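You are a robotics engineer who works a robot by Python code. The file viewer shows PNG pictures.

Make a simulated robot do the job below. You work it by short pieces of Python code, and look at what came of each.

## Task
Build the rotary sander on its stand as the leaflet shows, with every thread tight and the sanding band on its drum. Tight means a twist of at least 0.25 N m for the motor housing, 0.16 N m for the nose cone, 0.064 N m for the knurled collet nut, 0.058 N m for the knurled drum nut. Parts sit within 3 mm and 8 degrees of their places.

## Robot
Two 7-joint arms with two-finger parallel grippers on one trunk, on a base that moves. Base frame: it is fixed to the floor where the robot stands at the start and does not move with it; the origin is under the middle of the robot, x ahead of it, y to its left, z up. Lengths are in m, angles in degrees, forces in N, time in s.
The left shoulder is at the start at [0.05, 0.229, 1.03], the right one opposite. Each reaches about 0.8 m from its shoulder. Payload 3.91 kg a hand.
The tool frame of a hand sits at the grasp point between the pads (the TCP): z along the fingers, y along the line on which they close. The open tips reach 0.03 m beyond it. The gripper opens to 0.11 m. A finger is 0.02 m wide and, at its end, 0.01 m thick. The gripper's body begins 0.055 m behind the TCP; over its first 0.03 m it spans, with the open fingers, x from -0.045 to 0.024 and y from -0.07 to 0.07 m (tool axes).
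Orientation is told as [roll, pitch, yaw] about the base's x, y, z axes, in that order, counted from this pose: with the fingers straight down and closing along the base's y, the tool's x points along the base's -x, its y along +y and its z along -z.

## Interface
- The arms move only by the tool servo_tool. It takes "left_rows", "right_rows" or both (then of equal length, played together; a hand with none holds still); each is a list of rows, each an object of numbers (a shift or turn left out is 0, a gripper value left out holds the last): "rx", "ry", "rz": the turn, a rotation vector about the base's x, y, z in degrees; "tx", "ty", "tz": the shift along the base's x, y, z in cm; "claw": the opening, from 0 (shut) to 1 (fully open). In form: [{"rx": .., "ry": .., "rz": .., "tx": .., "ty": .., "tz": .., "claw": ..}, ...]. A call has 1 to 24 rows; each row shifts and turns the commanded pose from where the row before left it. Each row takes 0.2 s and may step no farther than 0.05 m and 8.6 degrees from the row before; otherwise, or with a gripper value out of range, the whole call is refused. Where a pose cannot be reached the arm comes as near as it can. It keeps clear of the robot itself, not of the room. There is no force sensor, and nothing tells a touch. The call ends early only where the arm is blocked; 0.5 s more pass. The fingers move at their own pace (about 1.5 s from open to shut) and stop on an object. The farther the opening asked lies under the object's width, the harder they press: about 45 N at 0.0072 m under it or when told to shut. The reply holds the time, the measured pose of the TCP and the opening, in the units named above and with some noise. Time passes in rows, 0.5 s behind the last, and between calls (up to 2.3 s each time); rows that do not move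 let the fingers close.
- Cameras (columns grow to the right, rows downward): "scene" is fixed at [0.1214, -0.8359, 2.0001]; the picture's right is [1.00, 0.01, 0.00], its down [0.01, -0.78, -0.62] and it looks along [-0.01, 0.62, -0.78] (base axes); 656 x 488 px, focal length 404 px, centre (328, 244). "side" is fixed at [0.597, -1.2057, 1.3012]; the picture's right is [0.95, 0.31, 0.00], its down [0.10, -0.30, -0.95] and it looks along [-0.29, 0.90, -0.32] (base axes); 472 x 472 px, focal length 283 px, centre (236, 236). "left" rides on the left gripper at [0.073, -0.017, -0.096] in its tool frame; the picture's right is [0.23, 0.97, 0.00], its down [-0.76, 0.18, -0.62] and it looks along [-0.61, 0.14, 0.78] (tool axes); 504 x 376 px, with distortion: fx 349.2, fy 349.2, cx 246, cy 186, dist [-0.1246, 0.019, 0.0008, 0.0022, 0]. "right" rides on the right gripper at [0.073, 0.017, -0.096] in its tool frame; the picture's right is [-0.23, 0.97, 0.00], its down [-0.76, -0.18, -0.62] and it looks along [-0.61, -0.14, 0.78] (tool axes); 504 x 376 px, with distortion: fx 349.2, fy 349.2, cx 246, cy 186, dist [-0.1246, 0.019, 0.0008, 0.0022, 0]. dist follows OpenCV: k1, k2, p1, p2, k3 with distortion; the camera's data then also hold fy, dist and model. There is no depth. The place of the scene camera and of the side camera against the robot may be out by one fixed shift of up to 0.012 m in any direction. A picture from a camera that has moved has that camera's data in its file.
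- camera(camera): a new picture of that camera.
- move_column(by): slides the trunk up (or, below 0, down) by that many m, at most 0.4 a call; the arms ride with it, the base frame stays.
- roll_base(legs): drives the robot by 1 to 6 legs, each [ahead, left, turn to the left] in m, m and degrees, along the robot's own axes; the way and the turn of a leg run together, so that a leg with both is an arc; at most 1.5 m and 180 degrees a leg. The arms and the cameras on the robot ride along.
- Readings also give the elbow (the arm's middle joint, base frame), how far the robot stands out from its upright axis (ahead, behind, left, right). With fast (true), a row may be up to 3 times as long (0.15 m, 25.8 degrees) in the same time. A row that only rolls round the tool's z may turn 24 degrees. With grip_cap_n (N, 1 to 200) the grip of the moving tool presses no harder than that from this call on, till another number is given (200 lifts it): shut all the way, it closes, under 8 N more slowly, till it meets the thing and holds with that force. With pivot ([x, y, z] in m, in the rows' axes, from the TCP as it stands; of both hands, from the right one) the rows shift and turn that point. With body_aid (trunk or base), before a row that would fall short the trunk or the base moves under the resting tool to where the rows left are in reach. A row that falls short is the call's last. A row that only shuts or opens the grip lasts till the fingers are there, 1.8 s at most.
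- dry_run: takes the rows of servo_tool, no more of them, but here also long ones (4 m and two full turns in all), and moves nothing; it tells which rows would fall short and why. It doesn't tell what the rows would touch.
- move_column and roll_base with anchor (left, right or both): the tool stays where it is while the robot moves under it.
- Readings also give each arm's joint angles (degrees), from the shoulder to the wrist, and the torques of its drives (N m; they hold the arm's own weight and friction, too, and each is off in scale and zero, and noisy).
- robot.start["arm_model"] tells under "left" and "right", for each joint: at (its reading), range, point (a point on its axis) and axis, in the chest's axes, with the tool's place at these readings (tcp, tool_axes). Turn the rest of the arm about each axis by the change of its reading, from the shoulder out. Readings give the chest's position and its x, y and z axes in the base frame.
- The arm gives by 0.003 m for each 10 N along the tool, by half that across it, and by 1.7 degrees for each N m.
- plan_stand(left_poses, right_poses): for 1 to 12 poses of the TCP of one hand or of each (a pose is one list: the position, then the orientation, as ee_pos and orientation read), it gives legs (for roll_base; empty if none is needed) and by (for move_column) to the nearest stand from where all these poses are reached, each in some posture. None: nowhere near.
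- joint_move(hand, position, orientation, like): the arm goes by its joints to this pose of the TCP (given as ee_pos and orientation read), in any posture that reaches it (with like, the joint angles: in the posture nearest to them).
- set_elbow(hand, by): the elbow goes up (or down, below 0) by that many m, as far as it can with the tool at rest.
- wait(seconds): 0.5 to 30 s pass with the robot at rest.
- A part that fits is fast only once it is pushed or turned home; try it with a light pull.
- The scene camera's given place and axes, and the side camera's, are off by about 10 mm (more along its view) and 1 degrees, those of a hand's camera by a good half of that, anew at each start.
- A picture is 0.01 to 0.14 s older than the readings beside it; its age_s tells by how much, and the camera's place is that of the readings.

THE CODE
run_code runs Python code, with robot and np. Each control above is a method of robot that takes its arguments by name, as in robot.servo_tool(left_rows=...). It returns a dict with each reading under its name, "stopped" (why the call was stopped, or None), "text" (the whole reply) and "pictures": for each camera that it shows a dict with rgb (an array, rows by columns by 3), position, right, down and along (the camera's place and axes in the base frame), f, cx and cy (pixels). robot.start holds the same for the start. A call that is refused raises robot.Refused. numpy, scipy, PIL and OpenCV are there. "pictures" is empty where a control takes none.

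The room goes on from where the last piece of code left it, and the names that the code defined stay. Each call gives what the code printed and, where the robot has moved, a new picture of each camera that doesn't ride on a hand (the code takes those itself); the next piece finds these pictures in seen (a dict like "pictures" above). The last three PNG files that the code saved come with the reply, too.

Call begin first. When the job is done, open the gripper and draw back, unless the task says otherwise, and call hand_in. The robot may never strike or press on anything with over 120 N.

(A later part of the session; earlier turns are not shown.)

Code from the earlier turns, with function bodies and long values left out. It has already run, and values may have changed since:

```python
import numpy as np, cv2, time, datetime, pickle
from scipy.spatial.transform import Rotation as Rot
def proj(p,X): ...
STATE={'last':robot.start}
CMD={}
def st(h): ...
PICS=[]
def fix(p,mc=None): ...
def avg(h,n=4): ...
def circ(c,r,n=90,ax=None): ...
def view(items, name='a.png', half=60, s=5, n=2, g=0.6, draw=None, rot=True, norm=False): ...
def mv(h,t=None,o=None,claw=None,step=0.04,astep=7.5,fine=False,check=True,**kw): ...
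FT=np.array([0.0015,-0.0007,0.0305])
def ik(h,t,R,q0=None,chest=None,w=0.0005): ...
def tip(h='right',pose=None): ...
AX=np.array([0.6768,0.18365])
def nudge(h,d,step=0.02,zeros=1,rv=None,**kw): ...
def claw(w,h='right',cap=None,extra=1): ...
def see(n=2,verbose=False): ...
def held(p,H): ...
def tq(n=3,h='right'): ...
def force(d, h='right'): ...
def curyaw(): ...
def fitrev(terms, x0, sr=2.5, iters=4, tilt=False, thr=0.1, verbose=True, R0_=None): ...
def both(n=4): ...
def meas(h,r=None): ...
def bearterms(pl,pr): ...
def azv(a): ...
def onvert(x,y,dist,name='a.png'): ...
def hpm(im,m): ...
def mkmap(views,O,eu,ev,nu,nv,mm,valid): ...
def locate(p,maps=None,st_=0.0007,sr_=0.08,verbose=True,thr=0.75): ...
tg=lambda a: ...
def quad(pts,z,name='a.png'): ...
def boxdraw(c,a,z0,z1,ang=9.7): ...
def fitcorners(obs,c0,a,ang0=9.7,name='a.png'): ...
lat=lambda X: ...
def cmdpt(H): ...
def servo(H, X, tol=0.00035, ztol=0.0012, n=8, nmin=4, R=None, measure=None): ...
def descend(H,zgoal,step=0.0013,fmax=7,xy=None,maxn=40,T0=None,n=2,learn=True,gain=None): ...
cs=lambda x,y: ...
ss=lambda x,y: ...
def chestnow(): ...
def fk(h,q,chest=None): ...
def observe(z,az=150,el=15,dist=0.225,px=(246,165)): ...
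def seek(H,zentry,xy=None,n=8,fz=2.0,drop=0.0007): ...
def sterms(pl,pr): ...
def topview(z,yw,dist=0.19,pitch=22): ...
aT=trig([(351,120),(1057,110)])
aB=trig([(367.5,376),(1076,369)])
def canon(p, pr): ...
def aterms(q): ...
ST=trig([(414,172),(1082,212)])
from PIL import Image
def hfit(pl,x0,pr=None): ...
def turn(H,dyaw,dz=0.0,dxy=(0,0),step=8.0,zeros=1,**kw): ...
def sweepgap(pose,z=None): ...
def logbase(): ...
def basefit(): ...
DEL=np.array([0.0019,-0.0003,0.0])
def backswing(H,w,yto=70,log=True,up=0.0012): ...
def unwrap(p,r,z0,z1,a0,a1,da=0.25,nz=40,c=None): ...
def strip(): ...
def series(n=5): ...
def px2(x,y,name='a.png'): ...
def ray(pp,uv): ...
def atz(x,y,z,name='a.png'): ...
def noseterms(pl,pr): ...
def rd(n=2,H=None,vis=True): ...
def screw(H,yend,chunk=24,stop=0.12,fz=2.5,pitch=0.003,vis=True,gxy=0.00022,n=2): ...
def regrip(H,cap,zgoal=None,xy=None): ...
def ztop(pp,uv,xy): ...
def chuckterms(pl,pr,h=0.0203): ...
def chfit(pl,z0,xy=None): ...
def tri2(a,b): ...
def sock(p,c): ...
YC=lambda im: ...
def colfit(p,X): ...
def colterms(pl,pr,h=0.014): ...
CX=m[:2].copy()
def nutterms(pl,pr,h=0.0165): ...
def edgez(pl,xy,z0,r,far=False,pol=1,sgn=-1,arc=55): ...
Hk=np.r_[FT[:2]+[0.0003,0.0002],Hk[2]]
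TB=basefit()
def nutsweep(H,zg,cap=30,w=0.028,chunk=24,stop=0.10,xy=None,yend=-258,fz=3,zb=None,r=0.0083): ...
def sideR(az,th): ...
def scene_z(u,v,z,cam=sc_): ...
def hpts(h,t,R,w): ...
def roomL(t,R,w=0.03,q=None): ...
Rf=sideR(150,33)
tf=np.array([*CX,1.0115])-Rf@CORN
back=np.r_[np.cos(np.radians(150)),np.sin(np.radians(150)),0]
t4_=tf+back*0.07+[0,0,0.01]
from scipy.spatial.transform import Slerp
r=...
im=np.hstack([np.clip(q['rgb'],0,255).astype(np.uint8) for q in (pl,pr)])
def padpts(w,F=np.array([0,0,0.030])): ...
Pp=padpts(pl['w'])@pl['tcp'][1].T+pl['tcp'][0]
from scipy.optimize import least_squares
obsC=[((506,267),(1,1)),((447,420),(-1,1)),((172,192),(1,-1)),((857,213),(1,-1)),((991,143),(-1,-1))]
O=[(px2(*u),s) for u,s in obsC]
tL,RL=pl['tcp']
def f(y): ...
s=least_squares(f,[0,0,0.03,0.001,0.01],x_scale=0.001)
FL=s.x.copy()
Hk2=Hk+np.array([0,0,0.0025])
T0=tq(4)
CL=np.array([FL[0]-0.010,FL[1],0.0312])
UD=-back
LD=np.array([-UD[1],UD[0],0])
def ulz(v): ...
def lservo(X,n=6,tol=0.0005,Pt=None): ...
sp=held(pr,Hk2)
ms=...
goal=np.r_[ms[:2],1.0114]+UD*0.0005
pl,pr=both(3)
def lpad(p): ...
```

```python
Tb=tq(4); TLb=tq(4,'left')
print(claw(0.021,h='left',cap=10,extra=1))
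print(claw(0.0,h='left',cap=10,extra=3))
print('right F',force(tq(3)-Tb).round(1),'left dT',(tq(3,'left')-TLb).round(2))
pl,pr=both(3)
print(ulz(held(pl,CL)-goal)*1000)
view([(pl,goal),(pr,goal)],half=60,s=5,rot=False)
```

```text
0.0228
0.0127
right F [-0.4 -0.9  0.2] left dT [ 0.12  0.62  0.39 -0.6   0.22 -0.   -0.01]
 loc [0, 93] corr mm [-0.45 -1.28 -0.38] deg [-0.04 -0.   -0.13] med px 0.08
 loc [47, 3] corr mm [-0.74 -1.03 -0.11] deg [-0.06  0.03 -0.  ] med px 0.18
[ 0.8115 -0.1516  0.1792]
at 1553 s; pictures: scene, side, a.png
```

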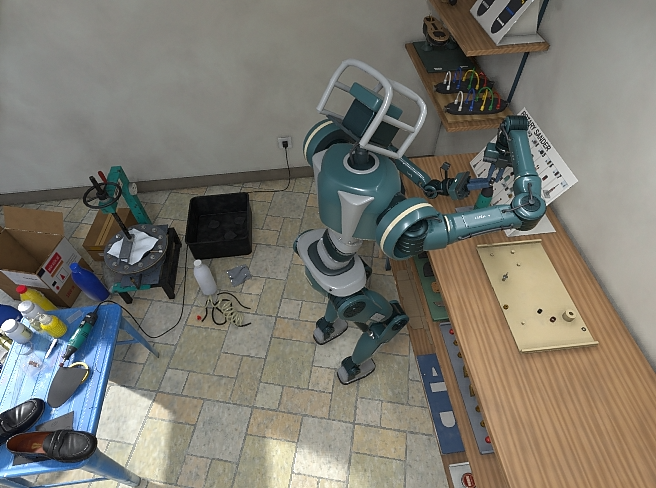

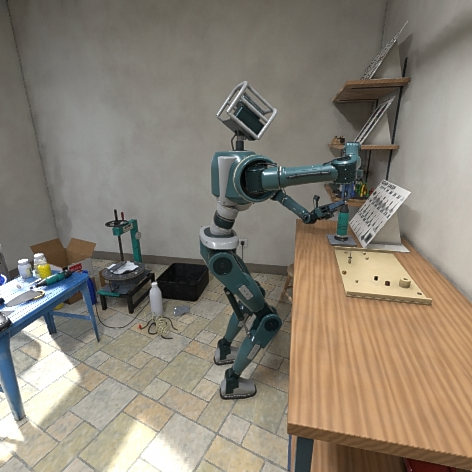

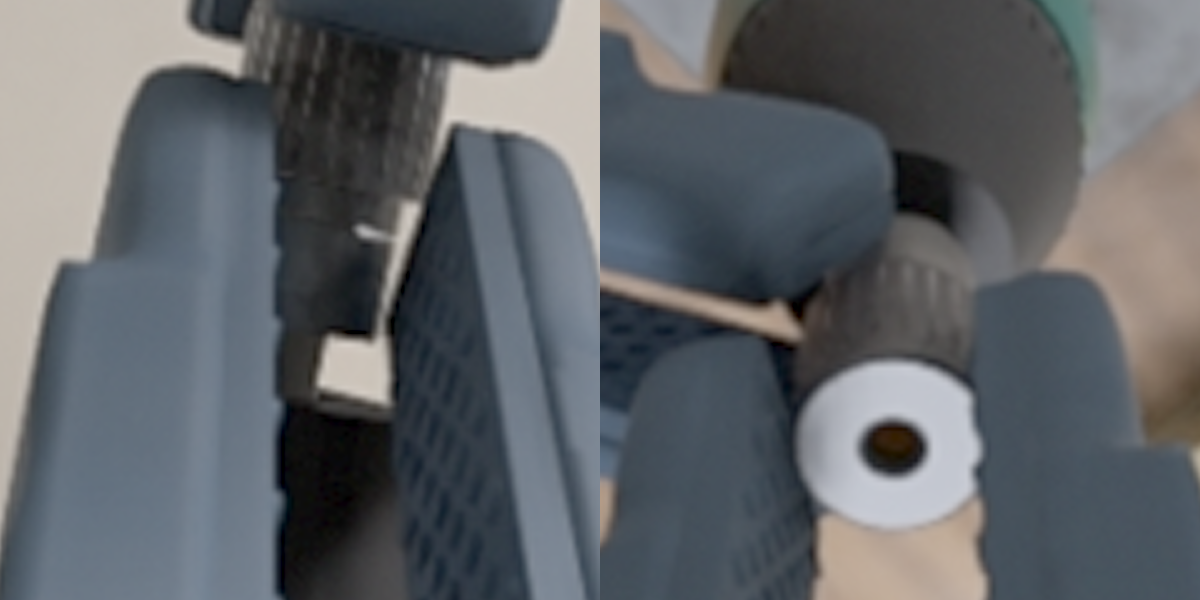

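```python
print(claw(0.0,h='left',cap=200,extra=2))
Tb2=tq(8); print('right F',force(Tb2-Tb).round(1),'j7',Tb2[6],Tb[6],TB(-110)[6])
Z7=0.105
def tighten(H,target,step=4,nmax=25,dz=0.0):
    R_=[]
    for i in range(nmax):
        turn(H-DEL,-step,zeros=0,dz=dz); a=STATE['last']['right_joint torques'][6]-Z7; T=tq(3); R_.append(a)
        print(round(curyaw(),1),'twist %.3f then %.3f'%(a,T[6]-Z7),'F',force(T-Tb2).round(1),'w',STATE['last']['right_gripper_width'],STATE['last']['left_gripper_width'])
        if len(R_)>=2 and np.mean(R_[-2:])>target: print('reached'); break
    return R_
R_=tighten(Hk2,0.125,nmax=16)
pl,pr=both(3)
view([(pl,goal),(pr,goal)],half=60,s=5,rot=False)
```

```text
0.0122
right F [-0.4 -0.7  0.3] j7 0.095 0.0875 0.10375000000000001
-113.9 twist 0.075 then 0.042 F [0.3 0.5 0.6] w 0.0161 0.0122
-117.7 twist -0.035 then 0.012 F [-0.6  0.6  0.6] w 0.0161 0.0122
-121.8 twist 0.025 then 0.045 F [-0.3  0.4 -0.7] w 0.0161 0.0122
-125.7 twist 0.085 then 0.055 F [ 0.4  0.8 -2.1] w 0.0161 0.0122
-129.6 twist 0.055 then 0.072 F [ 0.3 -0.3 -1.9] w 0.0161 0.0122
-133.8 twist 0.035 then 0.068 F [ 0.3 -0.6 -1.7] w 0.0161 0.0121
-137.8 twist 0.095 then 0.068 F [ 0.3 -1.2 -2. ] w 0.0161 0.012
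-141.7 twist 0.055 then 0.032 F [-0.2 -0.3 -0.7] w 0.0161 0.0116
-145.8 twist -0.025 then -0.058 F [-1.   0.4  0.7] w 0.0161 0.0109
-150.1 twist 0.015 then 0.008 F [-1.9  0.8  0.8] w 0.0161 0.0106
-153.8 twist 0.035 then 0.025 F [-0.9  1.1  1.2] w 0.0161 0.0107
-158.1 twist 0.085 then 0.042 F [-2.1  1.4  1.1] w 0.0161 0.0102
-162.0 twist -0.015 then -0.018 F [-2.6  1.8  0.1] w 0.0155 0.0
-166.1 twist -0.005 then -0.028 F [-2.8  1.5  1.4] w 0.0155 0.0
-170.0 twist 0.015 then -0.018 F [-2.7  1.6 -0.1] w 0.0155 0.0
-174.0 twist 0.025 then 0.008 F [-1.2  3.4  0. ] w 0.0155 0.0
 loc [0, 99] corr mm [-0.77 -0.9  -0.17] deg [ 0.   -0.04 -0.1 ] med px 0.09
 loc [98, 0] corr mm [-1.31 -0.47  1.24] deg [-0.02  0.07  0.03] med px 0.11
at 1582 s; pictures: scene, side, a.png
```

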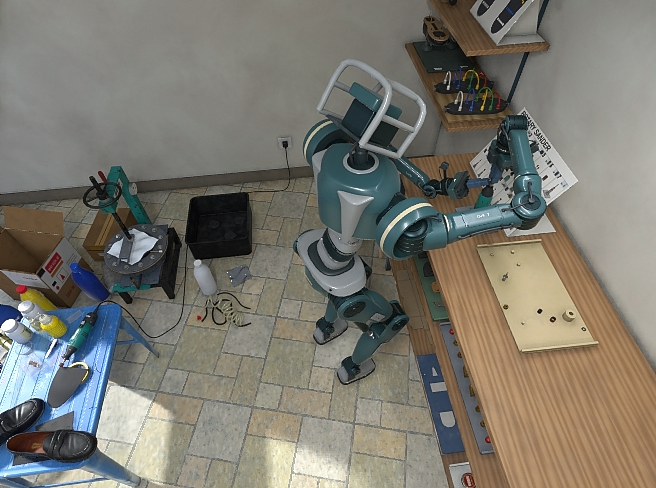

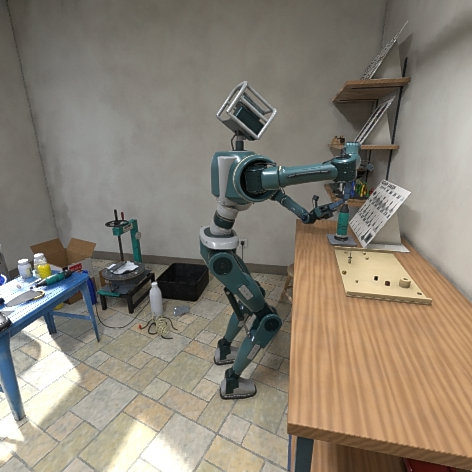

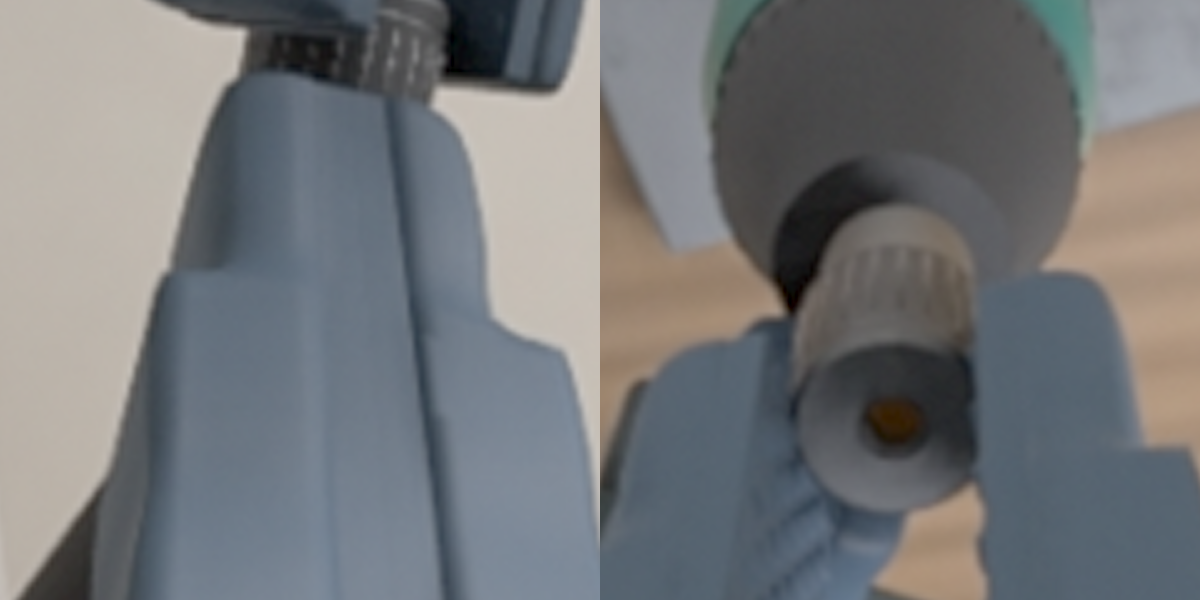

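```python
print(ulz(held(pl,CL)-goal)*1000, (held(pr,Hk2)-[*CX,0])*1000)
nudge('left',back*0.02,step=0.007)
claw(0.034,h='left',cap=20)
print('right F',force(tq(3)-Tb).round(1))
pl,pr=both(4)
print((held(pr,Hk2)-[*CX,0])*1000)
view([(pl,goal),(pr,goal)],half=60,s=5,rot=False)
```

```text
[-3.9567  2.1281  1.0054] [   2.0261   -0.7149 1022.1225]
right F [ 0.8 -0.1 -0.4]
 loc [0, 88] corr mm [-0.68 -0.68 -0.56] deg [-0.02 -0.02 -0.1 ] med px 0.09
 loc [96, 0] corr mm [-0.87 -0.21  1.09] deg [-0.    0.05  0.03] med px 0.09
[   1.5141   -0.6793 1021.5624]
at 1585 s; pictures: scene, side, a.png
```

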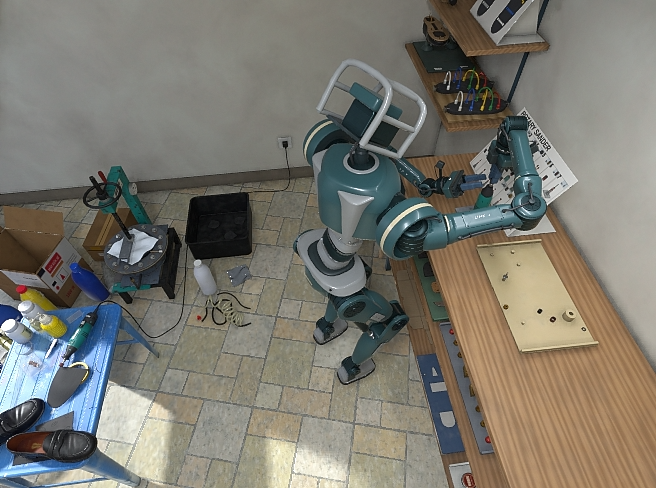

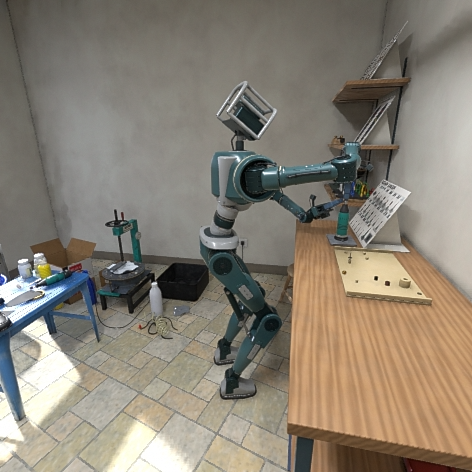

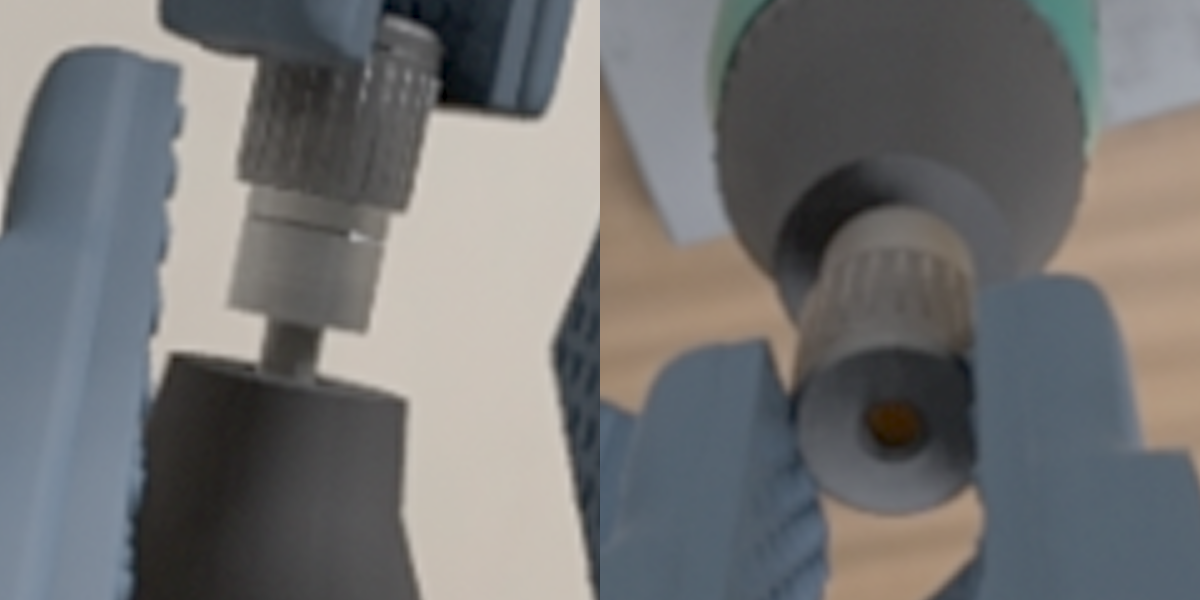

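```python
print(aT,aB,ST)
print(type(PICS),len(PICS))
L_=list(PICS.values()) if isinstance(PICS,dict) else PICS
cand=[(i,q) for i,q in enumerate(L_) if isinstance(q,dict) and q.get('cam')=='left' and 'rgb' in q]
print(len(cand))
print([(i,np.round(q['tcp'][0][2],3)) for i,q in cand])
```

```text
[ 0.8692 -0.2398  0.9759] [ 0.8695 -0.2392  0.9072] [0.6765 0.1837 1.0138]
<class 'list'> 1025
135
[(0, np.float64(1.124)), (1, np.float64(1.1)), (2, np.float64(1.1)), (3, np.float64(1.081)), (4, np.float64(1.06)), (5, np.float64(1.069)), (6, np.float64(1.085)), (7, np.float64(1.111)), (8, np.float64(1.006)), (12, np.float64(1.249)), (13, np.float64(1.066)), (14, np.float64(1.065)), (15, np.float64(1.067)), (16, np.float64(0.989)), (17, np.float64(0.991)), (18, np.float64(0.99)), (19, np.float64(0.938)), (20, np.float64(0.94)), (21, np.float64(0.936)), (22, np.float64(0.919)), (23, np.float64(0.919)), (24, np.float64(0.919)), (25, np.float64(0.909)), (105, np.float64(1.143)), (106, np.float64(1.142)), (113, np.float64(0.904)), (121, np.float64(0.904)), (137, np.float64(0.904)), (143, np.float64(0.904)), (151, np.float64(0.904)), (156, np.float64(0.904)), (162, np.float64(0.904)), (186, np.float64(0.904)), (188, np.float64(0.904)), (196, np.float64(0.904)), (212, np.float64(0.904)), (214, np.float64(0.904)), (219, np.float64(0.904)), (238, np.float64(0.904)), (243, np.float64(0.904)), (250, np.float64(0.904)), (275, np.float64(0.904)), (277, np.float64(0.904)), (281, np.float64(0.924)), (286, np.float64(0.925)), (303, np.float64(0.925)), (316, np.float64(0.925)), (318, np.float64(0.925)), (322, np.float64(0.925)), (344, np.float64(0.925)), (352, np.float64(0.925)), (358, np.float64(0.994)), (360, np.float64(0.993)), (392, np.float64(0.994)), (394, np.float64(1.026)), (398, np.float64(1.026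)), (415, np.float64(1.026)), (436, np.float64(1.026)), (438, np.float64(1.026)), (445, np.float64(1.027)), (447, np.float64(0.989)), (462, np.float64(0.991)), (481, np.float64(0.939)), (491, np.float64(0.94)), (496, np.float64(0.94)), (498, np.float64(0.927)), (517, np.float64(0.928)), (543, np.float64(0.928)), (562, np.float64(0.928)), (566, np.float64(0.928)), (569, np.float64(0.928)), (572, np.float64(0.928)), (575, np.float64(0.928)), (578, np.float64(0.928)), (581, np.float64(0.928)), (584, np.float64(0.928)), (587, np.float64(0.928)), (590, np.float64(0.928)), (593, np.float64(0.928)), (595, np.float64(0.928)), (597, np.float64(1.006)), (602, np.float64(1.031)), (618, np.float64(1.031)), (635, np.float64(1.031)), (637, np.float64(1.031)), (643, np.float64(1.031)), (666, np.float64(1.031)), (674, np.float64(1.031)), (681, np.float64(0.998)), (700, np.float64(0.998)), (732, np.float64(0.998)), (735, np.float64(0.998)), (737, np.float64(1.032)), (742, np.float64(1.032)), (760, np.float64(1.032)), (768, np.float64(1.032)), (777, np.float64(1.032)), (779, np.float64(1.032)), (781, np.float64(1.032)), (783, np.float64(1.032)), (785, np.float64(1.032)), (787, np.float64(1.032)), (789, np.float64(1.032)), (791, np.float64(1.032)), (793, np.float64(1.032)), (795, np.float64(1.032)), (810, np.float64(1.032)), (819, np.float64(1.047)), (840, np.float64(1.047)), (842, np.float64(1.047)), (854, np.float64(1.047)), (860, np.float64(1.047)), (882, np.float64(1.047)), (889, np.float64(1.037)), (891, np.float64(1.037)), (911, np.float64(1.038)), (937, np.float64(1.038)), (965, np.float64(1.037)), (994, np.float64(1.038)), (997, np.float64(1.023)), (998, np.float64(1.018)), (1000, np.float64(1.005)), (1004, np.float64(1.005)), (1006, np.float64(1.005)), (1008, np.float64(1.005)), (1010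, np.float64(1.005)), (1012, np.float64(1.005)), (1013, np.float64(1.003)), (1014, np.float64(1.003)), (1015, np.float64(1.002)), (1016, np.float64(1.003)), (1017, np.float64(1.003)), (1019, np.float64(1.003)), (1021, np.float64(1.003)), (1023, np.float64(1.003))]
at 1585 s; pictures: none, as the robot has not moved
```

```python
ids=[212,238,277,358,360,392]
def marks(p): return [np.array([[*AX,z] for z in np.arange(0.84,1.13,0.01)])]
print([k for k in PICS[360].keys()])
ims=[]
view([(PICS[i],np.array([*AX,z])) for i,z in [(219,0.855),(277,0.86),(358,0.96),(360,0.96),(392,0.97),(281,0.865)]],half=80,s=3,n=3,draw=marks)
```

```text
['position', 'right', 'down', 'along', 'f', 'cx', 'cy', 'fy', 'dist', 'model', 'age_s', 'rgb', 'read', 'w', 'tcp', 'cam', 'id', 'tcp0']
at 1585 s; pictures: a.png
```

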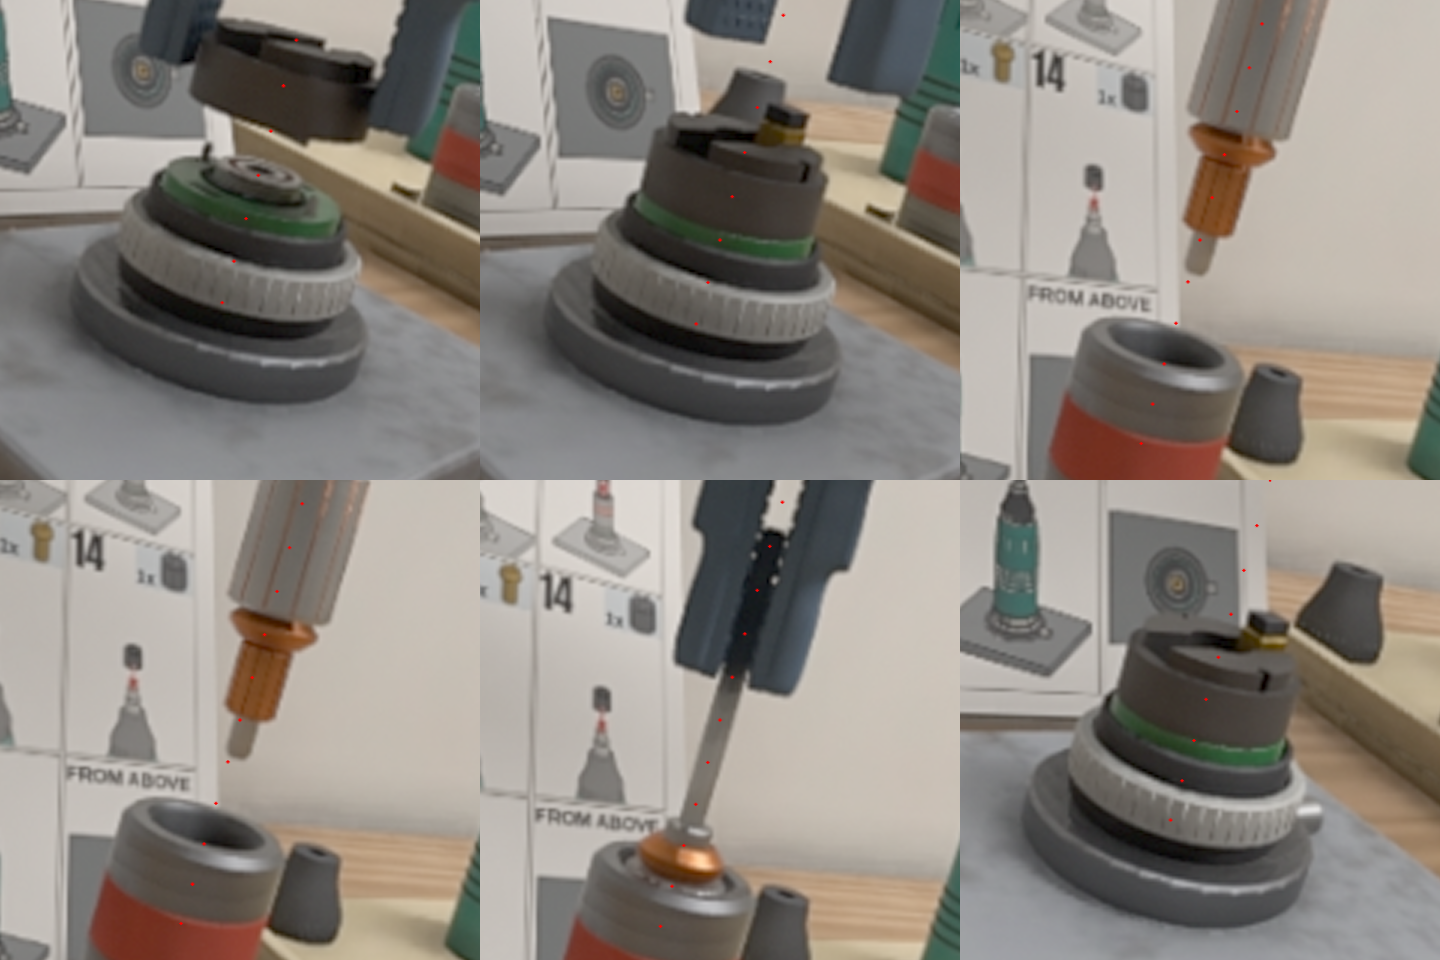

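```python
p=see(); e=CX-held(p,Hk2)[:2]
nudge('right',[e[0],e[1],-0.002]); nudge('right',[0,0,-0.0022]); print(force(tq(3)-Tb).round(1))
pl,pr=both(3); print('nut bottom',edgez(pl,CX,1.0177,0.0083),held(pr,Hk2))
nudge('left',back*0.03,step=0.015)
tl,Rl=meas('left'); qc=np.array(STATE['last']['left_joint angles'],float); print(qc)
for az in (135,150,165,175):
    Rh=sideR(az,0); bk=azv(az); bk=np.r_[bk[:2],0]; th=np.array([*CX,1.0142])-Rh@np.array([FL[0],FL[1],0.023])
    q=qc; sl=Slerp([0,1],Rot.from_matrix([Rl,Rh])); print('az',az)
    for s in (0.25,0.5,0.75,1.0):
        t_=tl+(th+bk*0.06-tl)*s; R_=sl(s).as_matrix(); q,e=ik('left',t_,R_,q); print('  ',q.round(0),round(e,2),list(roomL(t_,R_).values())[:4],fk('left',q)[2][3].round(2))
    q,e=ik('left',th,Rh,q); print('  ',q.round(0),round(e,2),list(roomL(th,Rh).values())[:4],fk('left',q)[2][3].round(2))
```

```text
[-0.2 -0.2 -2. ]
 loc [0, 90] corr mm [-0.65 -0.79 -0.57] deg [-0.02 -0.03 -0.1 ] med px 0.1
 loc [93, 0] corr mm [-0.77 -0.59  0.08] deg [-0.03  0.04  0.03] med px 0.09
nut bottom 1.017899725861732 [0.6766 0.1827 1.0184]
[  58.4   28.9  -95.9   94.8 -107.6  -51.6  -14.5]
az 135
   [  64.   33.  -98.   98. -107.  -43.  -11.] 0.0 [29, 24, 57, 184] [0.24 0.5  1.03]
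   [  70.   35. -101.  100. -107.  -35.   -5.] 0.0 [29, 24, 89, 181] [0.24 0.51 1.06]
   [  79.   37. -106.  101. -110.  -29.    5.] 0.0 [28, 26, 122, 178] [0.24 0.52 1.09]
   [  89.   36. -115.  101. -116.  -26.   18.] 0.0 [27, 29, 144, 175] [0.25 0.52 1.14]
   [  86.   26. -110.   93. -112.  -22.   15.] 0.0 [5, 0, 144, 142] [0.3  0.49 1.12]
az 150
   [  61.   33.  -95.  101. -101.  -42.  -19.] 0.0 [31, 24, 58, 187] [0.24 0.49 1.02]
   [ 63.  36. -95. 106. -91. -32. -27.] 0.0 [31, 25, 89, 187] [0.23 0.51 1.03]
   [ 69.  38. -98. 111. -74. -26. -39.] 0.0 [30, 27, 122, 187] [0.23 0.52 1.06]
   [  81.   38. -106.  114.  -55.  -25.  -48.] 0.0 [30, 29, 144, 187] [0.24 0.52 1.1 ]
   [  81.   27. -105.  104.  -51.  -25.  -48.] 0.0 [5, 0, 144, 146] [0.29 0.49 1.1 ]
az 165
   [ 58.  32. -94. 103. -94. -42. -28.] 0.0 [31, 24, 57, 190] [0.24 0.49 1.01]
   [ 61.  34. -95. 110. -73. -39. -47.] 0.0 [32, 24, 89, 192] [0.23 0.5  1.02]
   [  69.   34. -100.  117.  -51.  -43.  -63.] 0.0 [33, 26, 122, 195] [0.25 0.51 1.05]
   [  76.   32. -104.  121.  -32.  -49.  -75.] 0.0 [34, 29, 144, 198] [0.26 0.51 1.08]
   [  77.   23. -102.  109.  -29.  -45.  -73.] 0.0 [5, 0, 144, 150] [0.3  0.48 1.08]
az 175
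   [ 57.  31. -93. 104. -90. -43. -34.] 0.0 [31, 23, 57, 191] [0.24 0.49 1.  ]
   [ 60.  31. -95. 112. -66. -45. -57.] 0.0 [33, 23, 88, 194] [0.24 0.49 1.01]
   [ 65.  29. -98. 118. -45. -53. -74.] 0.0 [35, 25, 122, 199] [0.26 0.49 1.03]
   [ 69.  25. -98. 123. -28. -65. -86.] 0.0 [38, 29, 144, 204] [0.28 0.48 1.04]
   [ 71.  19. -96. 110. -25. -58. -84.] 0.0 [5, 0, 144, 153] [0.31 0.46 1.05]
at 1588 s; pictures: scene, side
```

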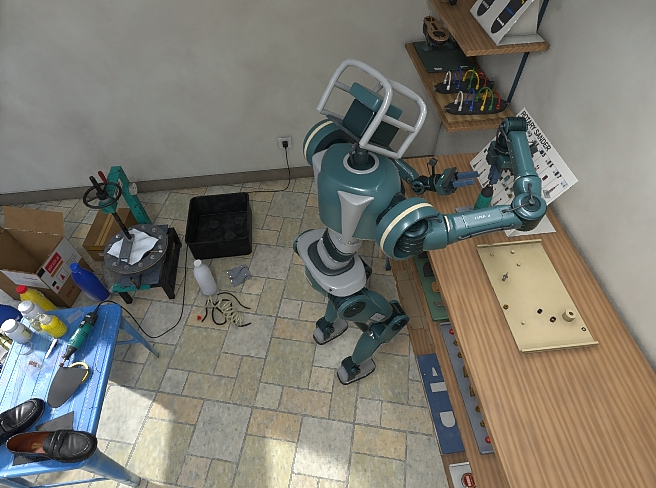

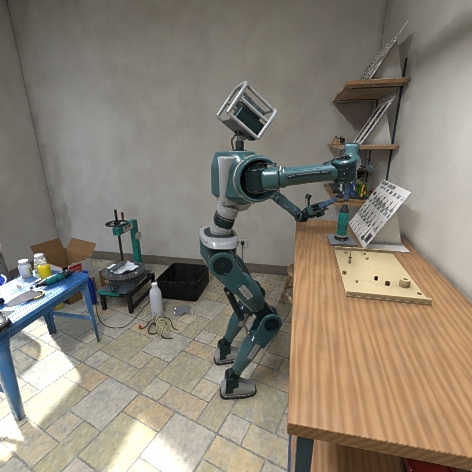

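```python
Rh=sideR(150,0); PH=np.array([FL[0],FL[1],0.023]); th=np.array([*CX,1.0142])-Rh@PH
mv('left',th+back*0.06,Rh); st('left'); print(STATE['last']['left_elbow'])
nudge('right',[0,0,0.0008]); claw(0.028); turn(Hk2-DEL,-112-curyaw())
regrip(Hk2,200,zgoal=1.0172,xy=CX)
pl,pr=both(3); z00=held(pr,Hk2)[2]; print(held(pr,Hk2),'nut bottom',edgez(pl,CX,1.0177,0.0083,pol=0))
T0=tq(4); STATE['T0']=T0
for i in range(8):
    nudge('right',[0,0,0.0013]); F=force(tq(2)-T0); pl,pr=both(2); lift=held(pr,Hk2)[2]-z00; print(F.round(1),held(pr,Hk2),'lift',round(lift*1000,2))
    if lift>0.0072 or F[2]>5: break
view([(pl,np.array([*CX,1.015]))],half=45,s=8,rot=False,draw=[circ([*CX,1.0177+lift],0.0083,24),circ([*AX,1.0034],0.0117,24)])
```

```text
left t 1589.6 pos [0.603  0.2241 1.0151] ori [26.2, 89.8, 175.9] w 0.0341 err mm [-1.6 -0.5  1.4] deg [ 0.   0.2 -0.3] q [76.0, 39.1, -100.0, 114.5, -51.0, -21.6, -55.0]
[0.2304, 0.5246, 1.086]
 regrip err [ 1.44 -0.53 -1.34]
 regrip err [-1.31  0.31 -0.19]
 regrip err [ 0.69 -0.18  0.82]
 loc [4, 113] corr mm [-0.87 -0.96  0.19] deg [-0.08 -0.04 -0.05] med px 0.09
 loc [44, 1] corr mm [ 0.18 -1.08  0.51] deg [-0.05 -0.01  0.03] med px 0.15
[0.6759 0.1834 1.0169] nut bottom 1.0176308517050154
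 loc [4, 110] corr mm [-0.84 -0.95  0.24] deg [-0.08 -0.04 -0.04] med px 0.08
 loc [46, 1] corr mm [-0.02 -1.34  0.33] deg [-0.06  0.    0.03] med px 0.19
[0.3 0.3 2.4] [0.677  0.1831 1.0173] lift 0.35
 loc [4, 113] corr mm [-0.86 -0.99  0.18] deg [-0.08 -0.04 -0.04] med px 0.09
 loc [45, 1] corr mm [-0.11 -0.74  0.52] deg [-0.03  0.01  0.05] med px 0.18
[0.3 0.7 3.5] [0.6769 0.1839 1.019 ] lift 2.11
 loc [4, 112] corr mm [-0.85 -0.95  0.23] deg [-0.08 -0.05 -0.05] med px 0.09
 loc [44, 1] corr mm [ 0.02 -1.24  0.29] deg [-0.06  0.    0.03] med px 0.14
[0.1 0.4 3.1] [0.6772 0.1839 1.0215] lift 4.58
 loc [4, 112] corr mm [-0.83 -0.95  0.26] deg [-0.08 -0.04 -0.05] med px 0.09
 loc [44, 1] corr mm [-0.01 -1.36  0.25] deg [-0.07  0.01  0.04] med px 0.16
[0.1 0.3 2.5] [0.6771 0.1838 1.0218] lift 4.83
 loc [4, 114] corr mm [-0.85 -0.94  0.27] deg [-0.07 -0.03 -0.04] med px 0.08
 loc [42, 1] corr mm [-0.18 -0.66  0.02] deg [-0.03  0.01  0.02] med px 0.14
[0.1 0.3 3.4] [0.6773 0.1836 1.0227] lift 5.82
 loc [4, 110] corr mm [-0.81 -0.96  0.28] deg [-0.07 -0.04 -0.03] med px 0.09
 loc [42, 1] corr mm [-0.53 -1.49  0.18] deg [-0.07  0.03  0.02] med px 0.14
[-0.3  0.2  8.7] [0.6769 0.1838 1.023 ] lift 6.06
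at 1604 s; pictures: scene, side, a.png
```

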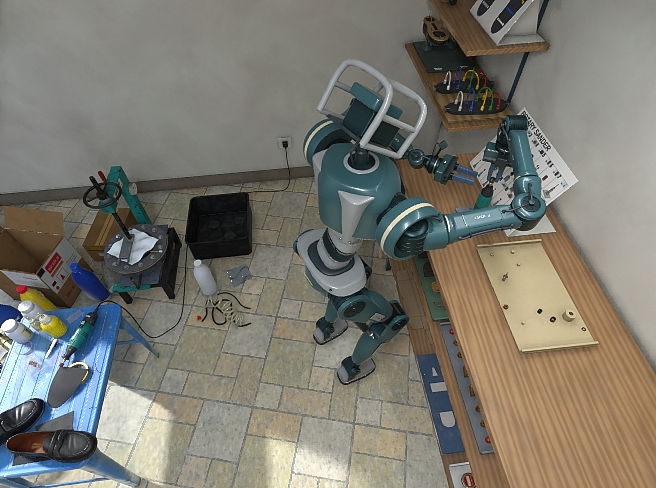

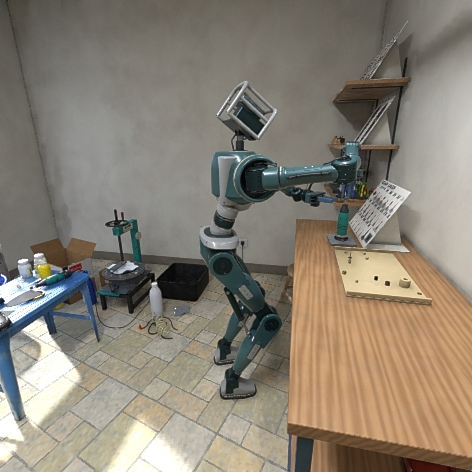

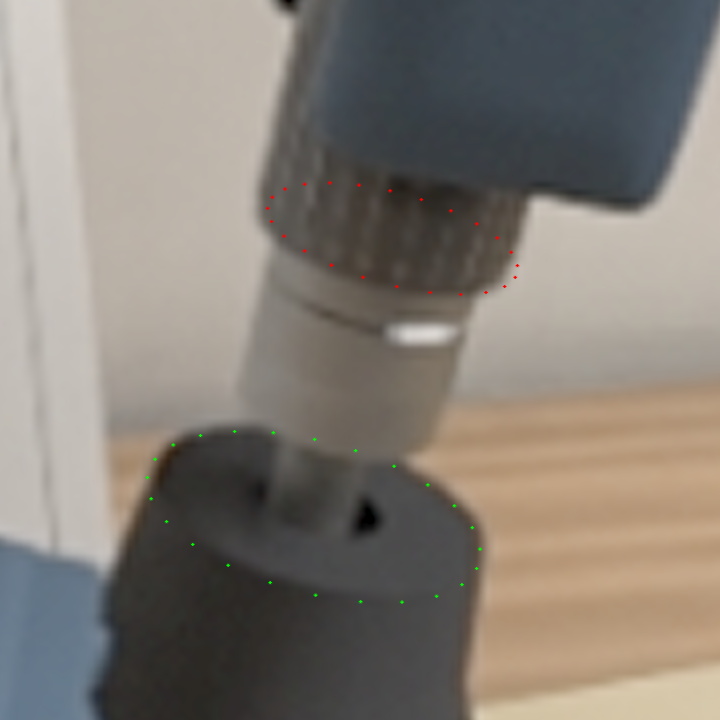

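```python
print(force(tq(2)-T0).round(1))
nudge('right',[0,0,-0.0018]); print(force(tq(2)-T0).round(1))
for i in range(4):
    nudge('right',[0,0,-0.0015]); F=force(tq(2)-T0); p=see(); print(F.round(1),(held(p,Hk2)[2]-z00)*1000)
    if F[2]<-1: break
Rf=sideR(150,38); tf=np.array([*CX,1.0135])-Rf@CL
print(roomL(tf,Rf),roomL(tf+back*0.04,Rf))
mv('left',tf+back*0.04+[0,0,0.004],Rf); st('left'); print(STATE['last']['left_elbow'],roomL(*meas('left')))
pl,pr=both(3); print('nut bottom',edgez(pl,CX,1.0177,0.0083),held(pr,Hk2))
Image.fromarray(np.clip(pl['rgb'],0,255).astype(np.uint8)).resize((1008,752),Image.LANCZOS).save('a.png')
```

```text
[-0.   0.1  9. ]
[-0.1  0.   3.7]
[-0.1  0.4  2.3] 4.80514076832228
[0.1 0.5 2.6] 3.360005118735243
[0.2 0.3 2.2] 1.9269964014563268
[0.2 0.1 2. ] 0.003981080834769557
{'right': 3, 'stand': 0, 'table': 11, 'leaf': 141, 'xmin': np.float64(0.46), 'ymax': np.float64(0.33)} {'right': 21, 'stand': 18, 'table': 11, 'leaf': 169, 'xmin': np.float64(0.42), 'ymax': np.float64(0.35)}
left t 1611.7 pos [0.6132 0.2204 1.0092] ori [179.8, 52.1, -30.8] w 0.0341 err mm [-2.3  2.1  3.4] deg [-0.1  0.1 -0.6] q [53.4, 25.8, -89.9, 90.5, -115.3, -53.1, -10.4]
[0.2478, 0.4621, 0.9816] {'right': 20, 'stand': 20, 'table': 19, 'leaf': 174, 'xmin': np.float64(0.42), 'ymax': np.float64(0.35)}
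 loc [0, 88] corr mm [-0.1  -1.77  0.19] deg [ 0.12 -0.02 -0.18] med px 0.1
 loc [46, 1] corr mm [ 0.37 -1.45  0.8 ] deg [-0.07 -0.01  0.06] med px 0.2
nut bottom 1.0177655802106202 [0.6774 0.1829 1.0171]
at 1612 s; pictures: scene, side, a.png
```

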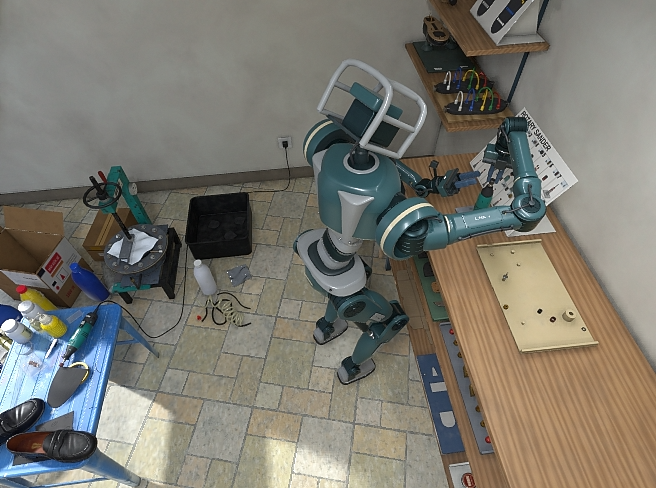

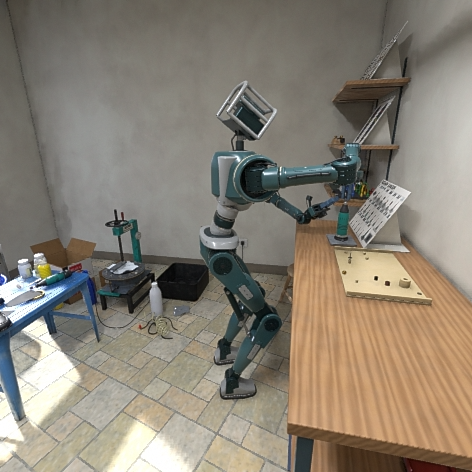

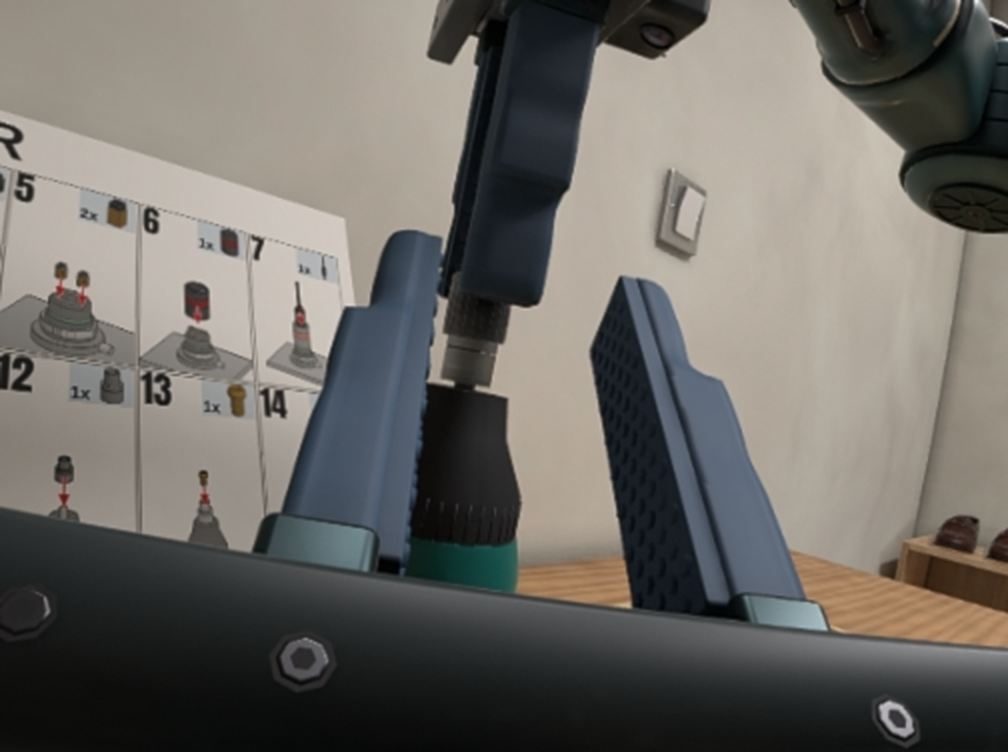

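```python
Rf=sideR(150,34); tf=np.array([*CX,1.0118])-Rf@CL
mv('left',tf+back*0.03,Rf); claw(0.028,h='left',cap=200); st('left'); print(roomL(*meas('left')))
def liftto(L,H,z00,xy):
    for i in range(8):
        p=see(); cur=held(p,H); e=z00+L-cur[2]; F=force(tq(2)-T0); print('  lift',round((cur[2]-z00)*1000,2),((cur[:2]-xy)*1000).round(2),F.round(1))
        if abs(e)<0.0005 or (F[2]>5 and e>0): break
        nudge('right',[*((xy-cur[:2])*0.7),np.clip(e*0.85,-0.003,0.003)])
    return p
pr=liftto(0.0052,Hk2,z00,CX-UD[:2]*0.0003)
pl,pr=both(3); zb=edgez(pl,CX,0.0008+held(pr,Hk2)[2],0.0083); print('nut bottom',zb)
ms=fitrev([(pl,'s',(0.001,0.007),0.0085,1,1),(pl,'s',(0.001,0.007),0.0085,-1,1),(pl,'s',(-0.010,-0.004),0.0069,1,1),(pl,'s',(-0.010,-0.004),0.0069,-1,1),(pl,'c',-0.0117,0.0066,(0,60),1),(pr,'c',0.0165,0.0021,(0,180),1)],[*held(pr,Hk2)[:2],zb],sr=2)[:3]
goal=np.r_[ms[:2],1.0118]+UD*0.0027
lservo(goal-UD*0.006,n=2)
lservo(goal,n=7)
pl,pr=both(3)
print(ulz(held(pl,CL)-goal)*1000, roomL(*meas('left')))
view([(pl,goal),(pr,goal)],half=70,s=4,draw=[lpad(pl),np.array([np.r_[ms[:2],goal[2]]+LD*s for s in np.linspace(-0.018,0.018,13)])],rot=False)
```

```text
left t 1613.1 pos [0.6217 0.2162 1.0057] ori [179.8, 56.0, -30.7] w 0.0281 err mm [-1.8  2.5  3.5] deg [-0.1  0.1 -0.5] q [54.2, 25.8, -89.8, 91.2, -113.2, -48.6, -11.6]
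{'right': 15, 'stand': 11, 'table': 27, 'leaf': 170, 'xmin': np.float64(0.42), 'ymax': np.float64(0.35)}
  lift 0.12 [ 0.97 -0.62] [ 0.2 -0.   1.6]
  lift 2.23 [0.23 0.22] [-0.1  0.1  3. ]
  lift 5.16 [-0.68 -0.14] [-0.1 -0.1  2.6]
 loc [0, 101] corr mm [ 0.13  0.27 -0.47] deg [ 0.03  0.   -0.06] med px 0.09
 loc [42, 0] corr mm [ 0.28 -1.7  -0.19] deg [-0.09 -0.01  0.04] med px 0.15
nut bottom 1.0222997064519412
fit [0.6759 0.1832 1.0221] tilt [0. 0.] [(12, 0.13), (12, -0.0), (12, 0.0), (12, 0.12), (16, -0.07), (43, -0.25)]
  left err ulz [28.31  1.08 -1.52]
  left err ulz [-1.47  0.87  1.19]
  left err ulz [4.55 0.89 1.16]
  left err ulz [ 1.14 -0.05  0.13]
  left err ulz [ 0.08 -0.75  0.19]
  left err ulz [-0.37 -0.8  -0.89]
  left err ulz [ 0.23  0.06 -0.33]
 loc [0, 85] corr mm [-0.85 -1.4  -1.32] deg [ 0.    0.01 -0.06] med px 0.09
 loc [40, 1] corr mm [ 0.32 -1.79 -0.18] deg [-0.09 -0.01  0.02] med px 0.16
[-0.2398 -0.0931  0.3324] {'right': 7, 'stand': 0, 'table': 24, 'leaf': 146, 'xmin': np.float64(0.45), 'ymax': np.float64(0.33)}
at 1619 s; pictures: scene, side, a.png
```

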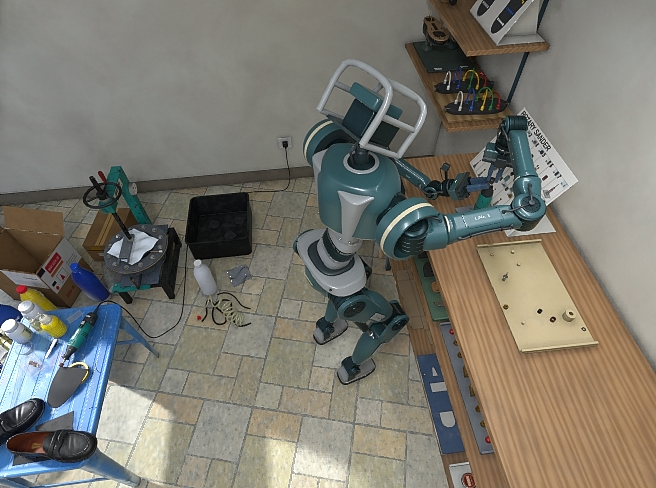

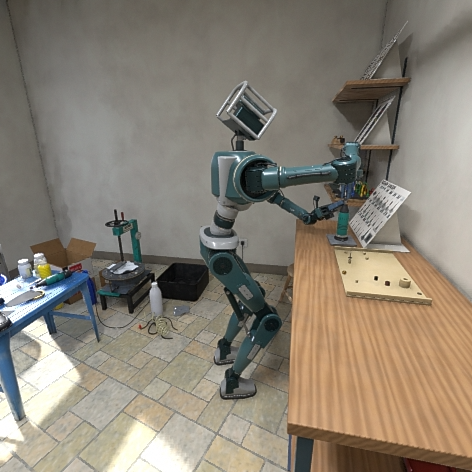

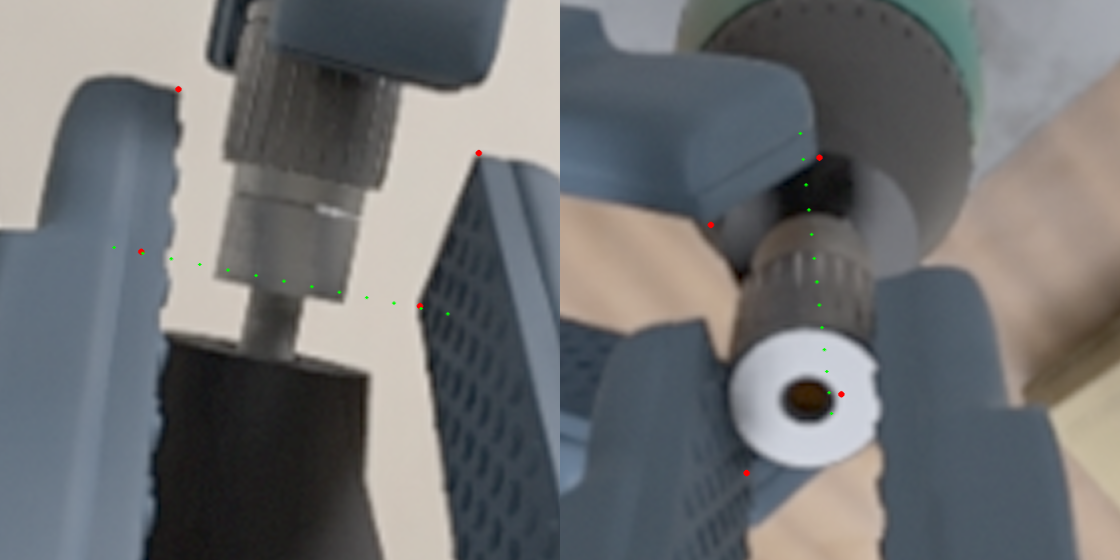

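```python
nudge('right',[0,0,0.0009]); F=force(tq(2)-T0); print(F.round(1))
pl,pr=both(2); print('nut bottom',edgez(pl,CX,1.0228,0.0083),'nose',edgez(pl,AX,1.0034,0.0117,far=True,sgn=1))
Tb2=tq(4)
w=claw(0.0,h='left',cap=200,extra=0); print('w',w,force(STATE['last']['right_joint torques']-Tb2).round(1))
if 0.011<w<0.0142:
    for i in range(5):
        turn(Hk2-DEL,-8,zeros=0); T=np.array(STATE['last']['right_joint torques']); a=T[6]-Z7; wl=STATE['last']['left_gripper_width']
        print(round(curyaw(),1),'twist %.3f'%a,'F',force(T-Tb2).round(1),'w',STATE['last']['right_gripper_width'],wl)
        if a>0.15 or wl<w-0.0007: break
    print('then',[round(tq(2)[6]-Z7,3)],STATE['last']['left_gripper_width'])
pl,pr=both(2)
claw(0.026,h='left')
print(ulz(held(pl,CL)-goal)*1000)
view([(pl,goal),(pr,goal)],half=60,s=5,rot=False)
```

```text
[-0.   0.2  4. ]
 loc [0, 85] corr mm [-0.81 -1.37 -1.53] deg [-0.    0.02 -0.08] med px 0.08
 loc [39, 0] corr mm [-0.04 -1.05  0.19] deg [-0.05  0.    0.02] med px 0.14
nut bottom 1.0232669241653871 nose 1.0039598337170041
w 0.0124 [ 0.3 -0.2 -0.6]
-119.7 twist 0.055 F [ 0.4 -0.  -0.8] w 0.0156 0.0123
-127.5 twist 0.095 F [ 0.7  0.4 -0.4] w 0.0156 0.0119
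-135.8 twist 0.025 F [ 0.6 -0.  -0.6] w 0.0155 0.0119
-143.6 twist 0.085 F [0.3 0.  1.5] w 0.0152 0.0119
-151.5 twist 0.165 F [0.1 0.1 0.1] w 0.0152 0.0119
then [np.float64(0.145)] 0.0119
 loc [0, 93] corr mm [-0.63 -0.45 -0.45] deg [-0.13 -0.01 -0.05] med px 0.08
 loc [54, 0] corr mm [-1.23 -0.82  0.7 ] deg [-0.03  0.07  0.08] med px 0.14
[-0.0349 -0.3039 -0.2071]
at 1627 s; pictures: scene, side, a.png
```

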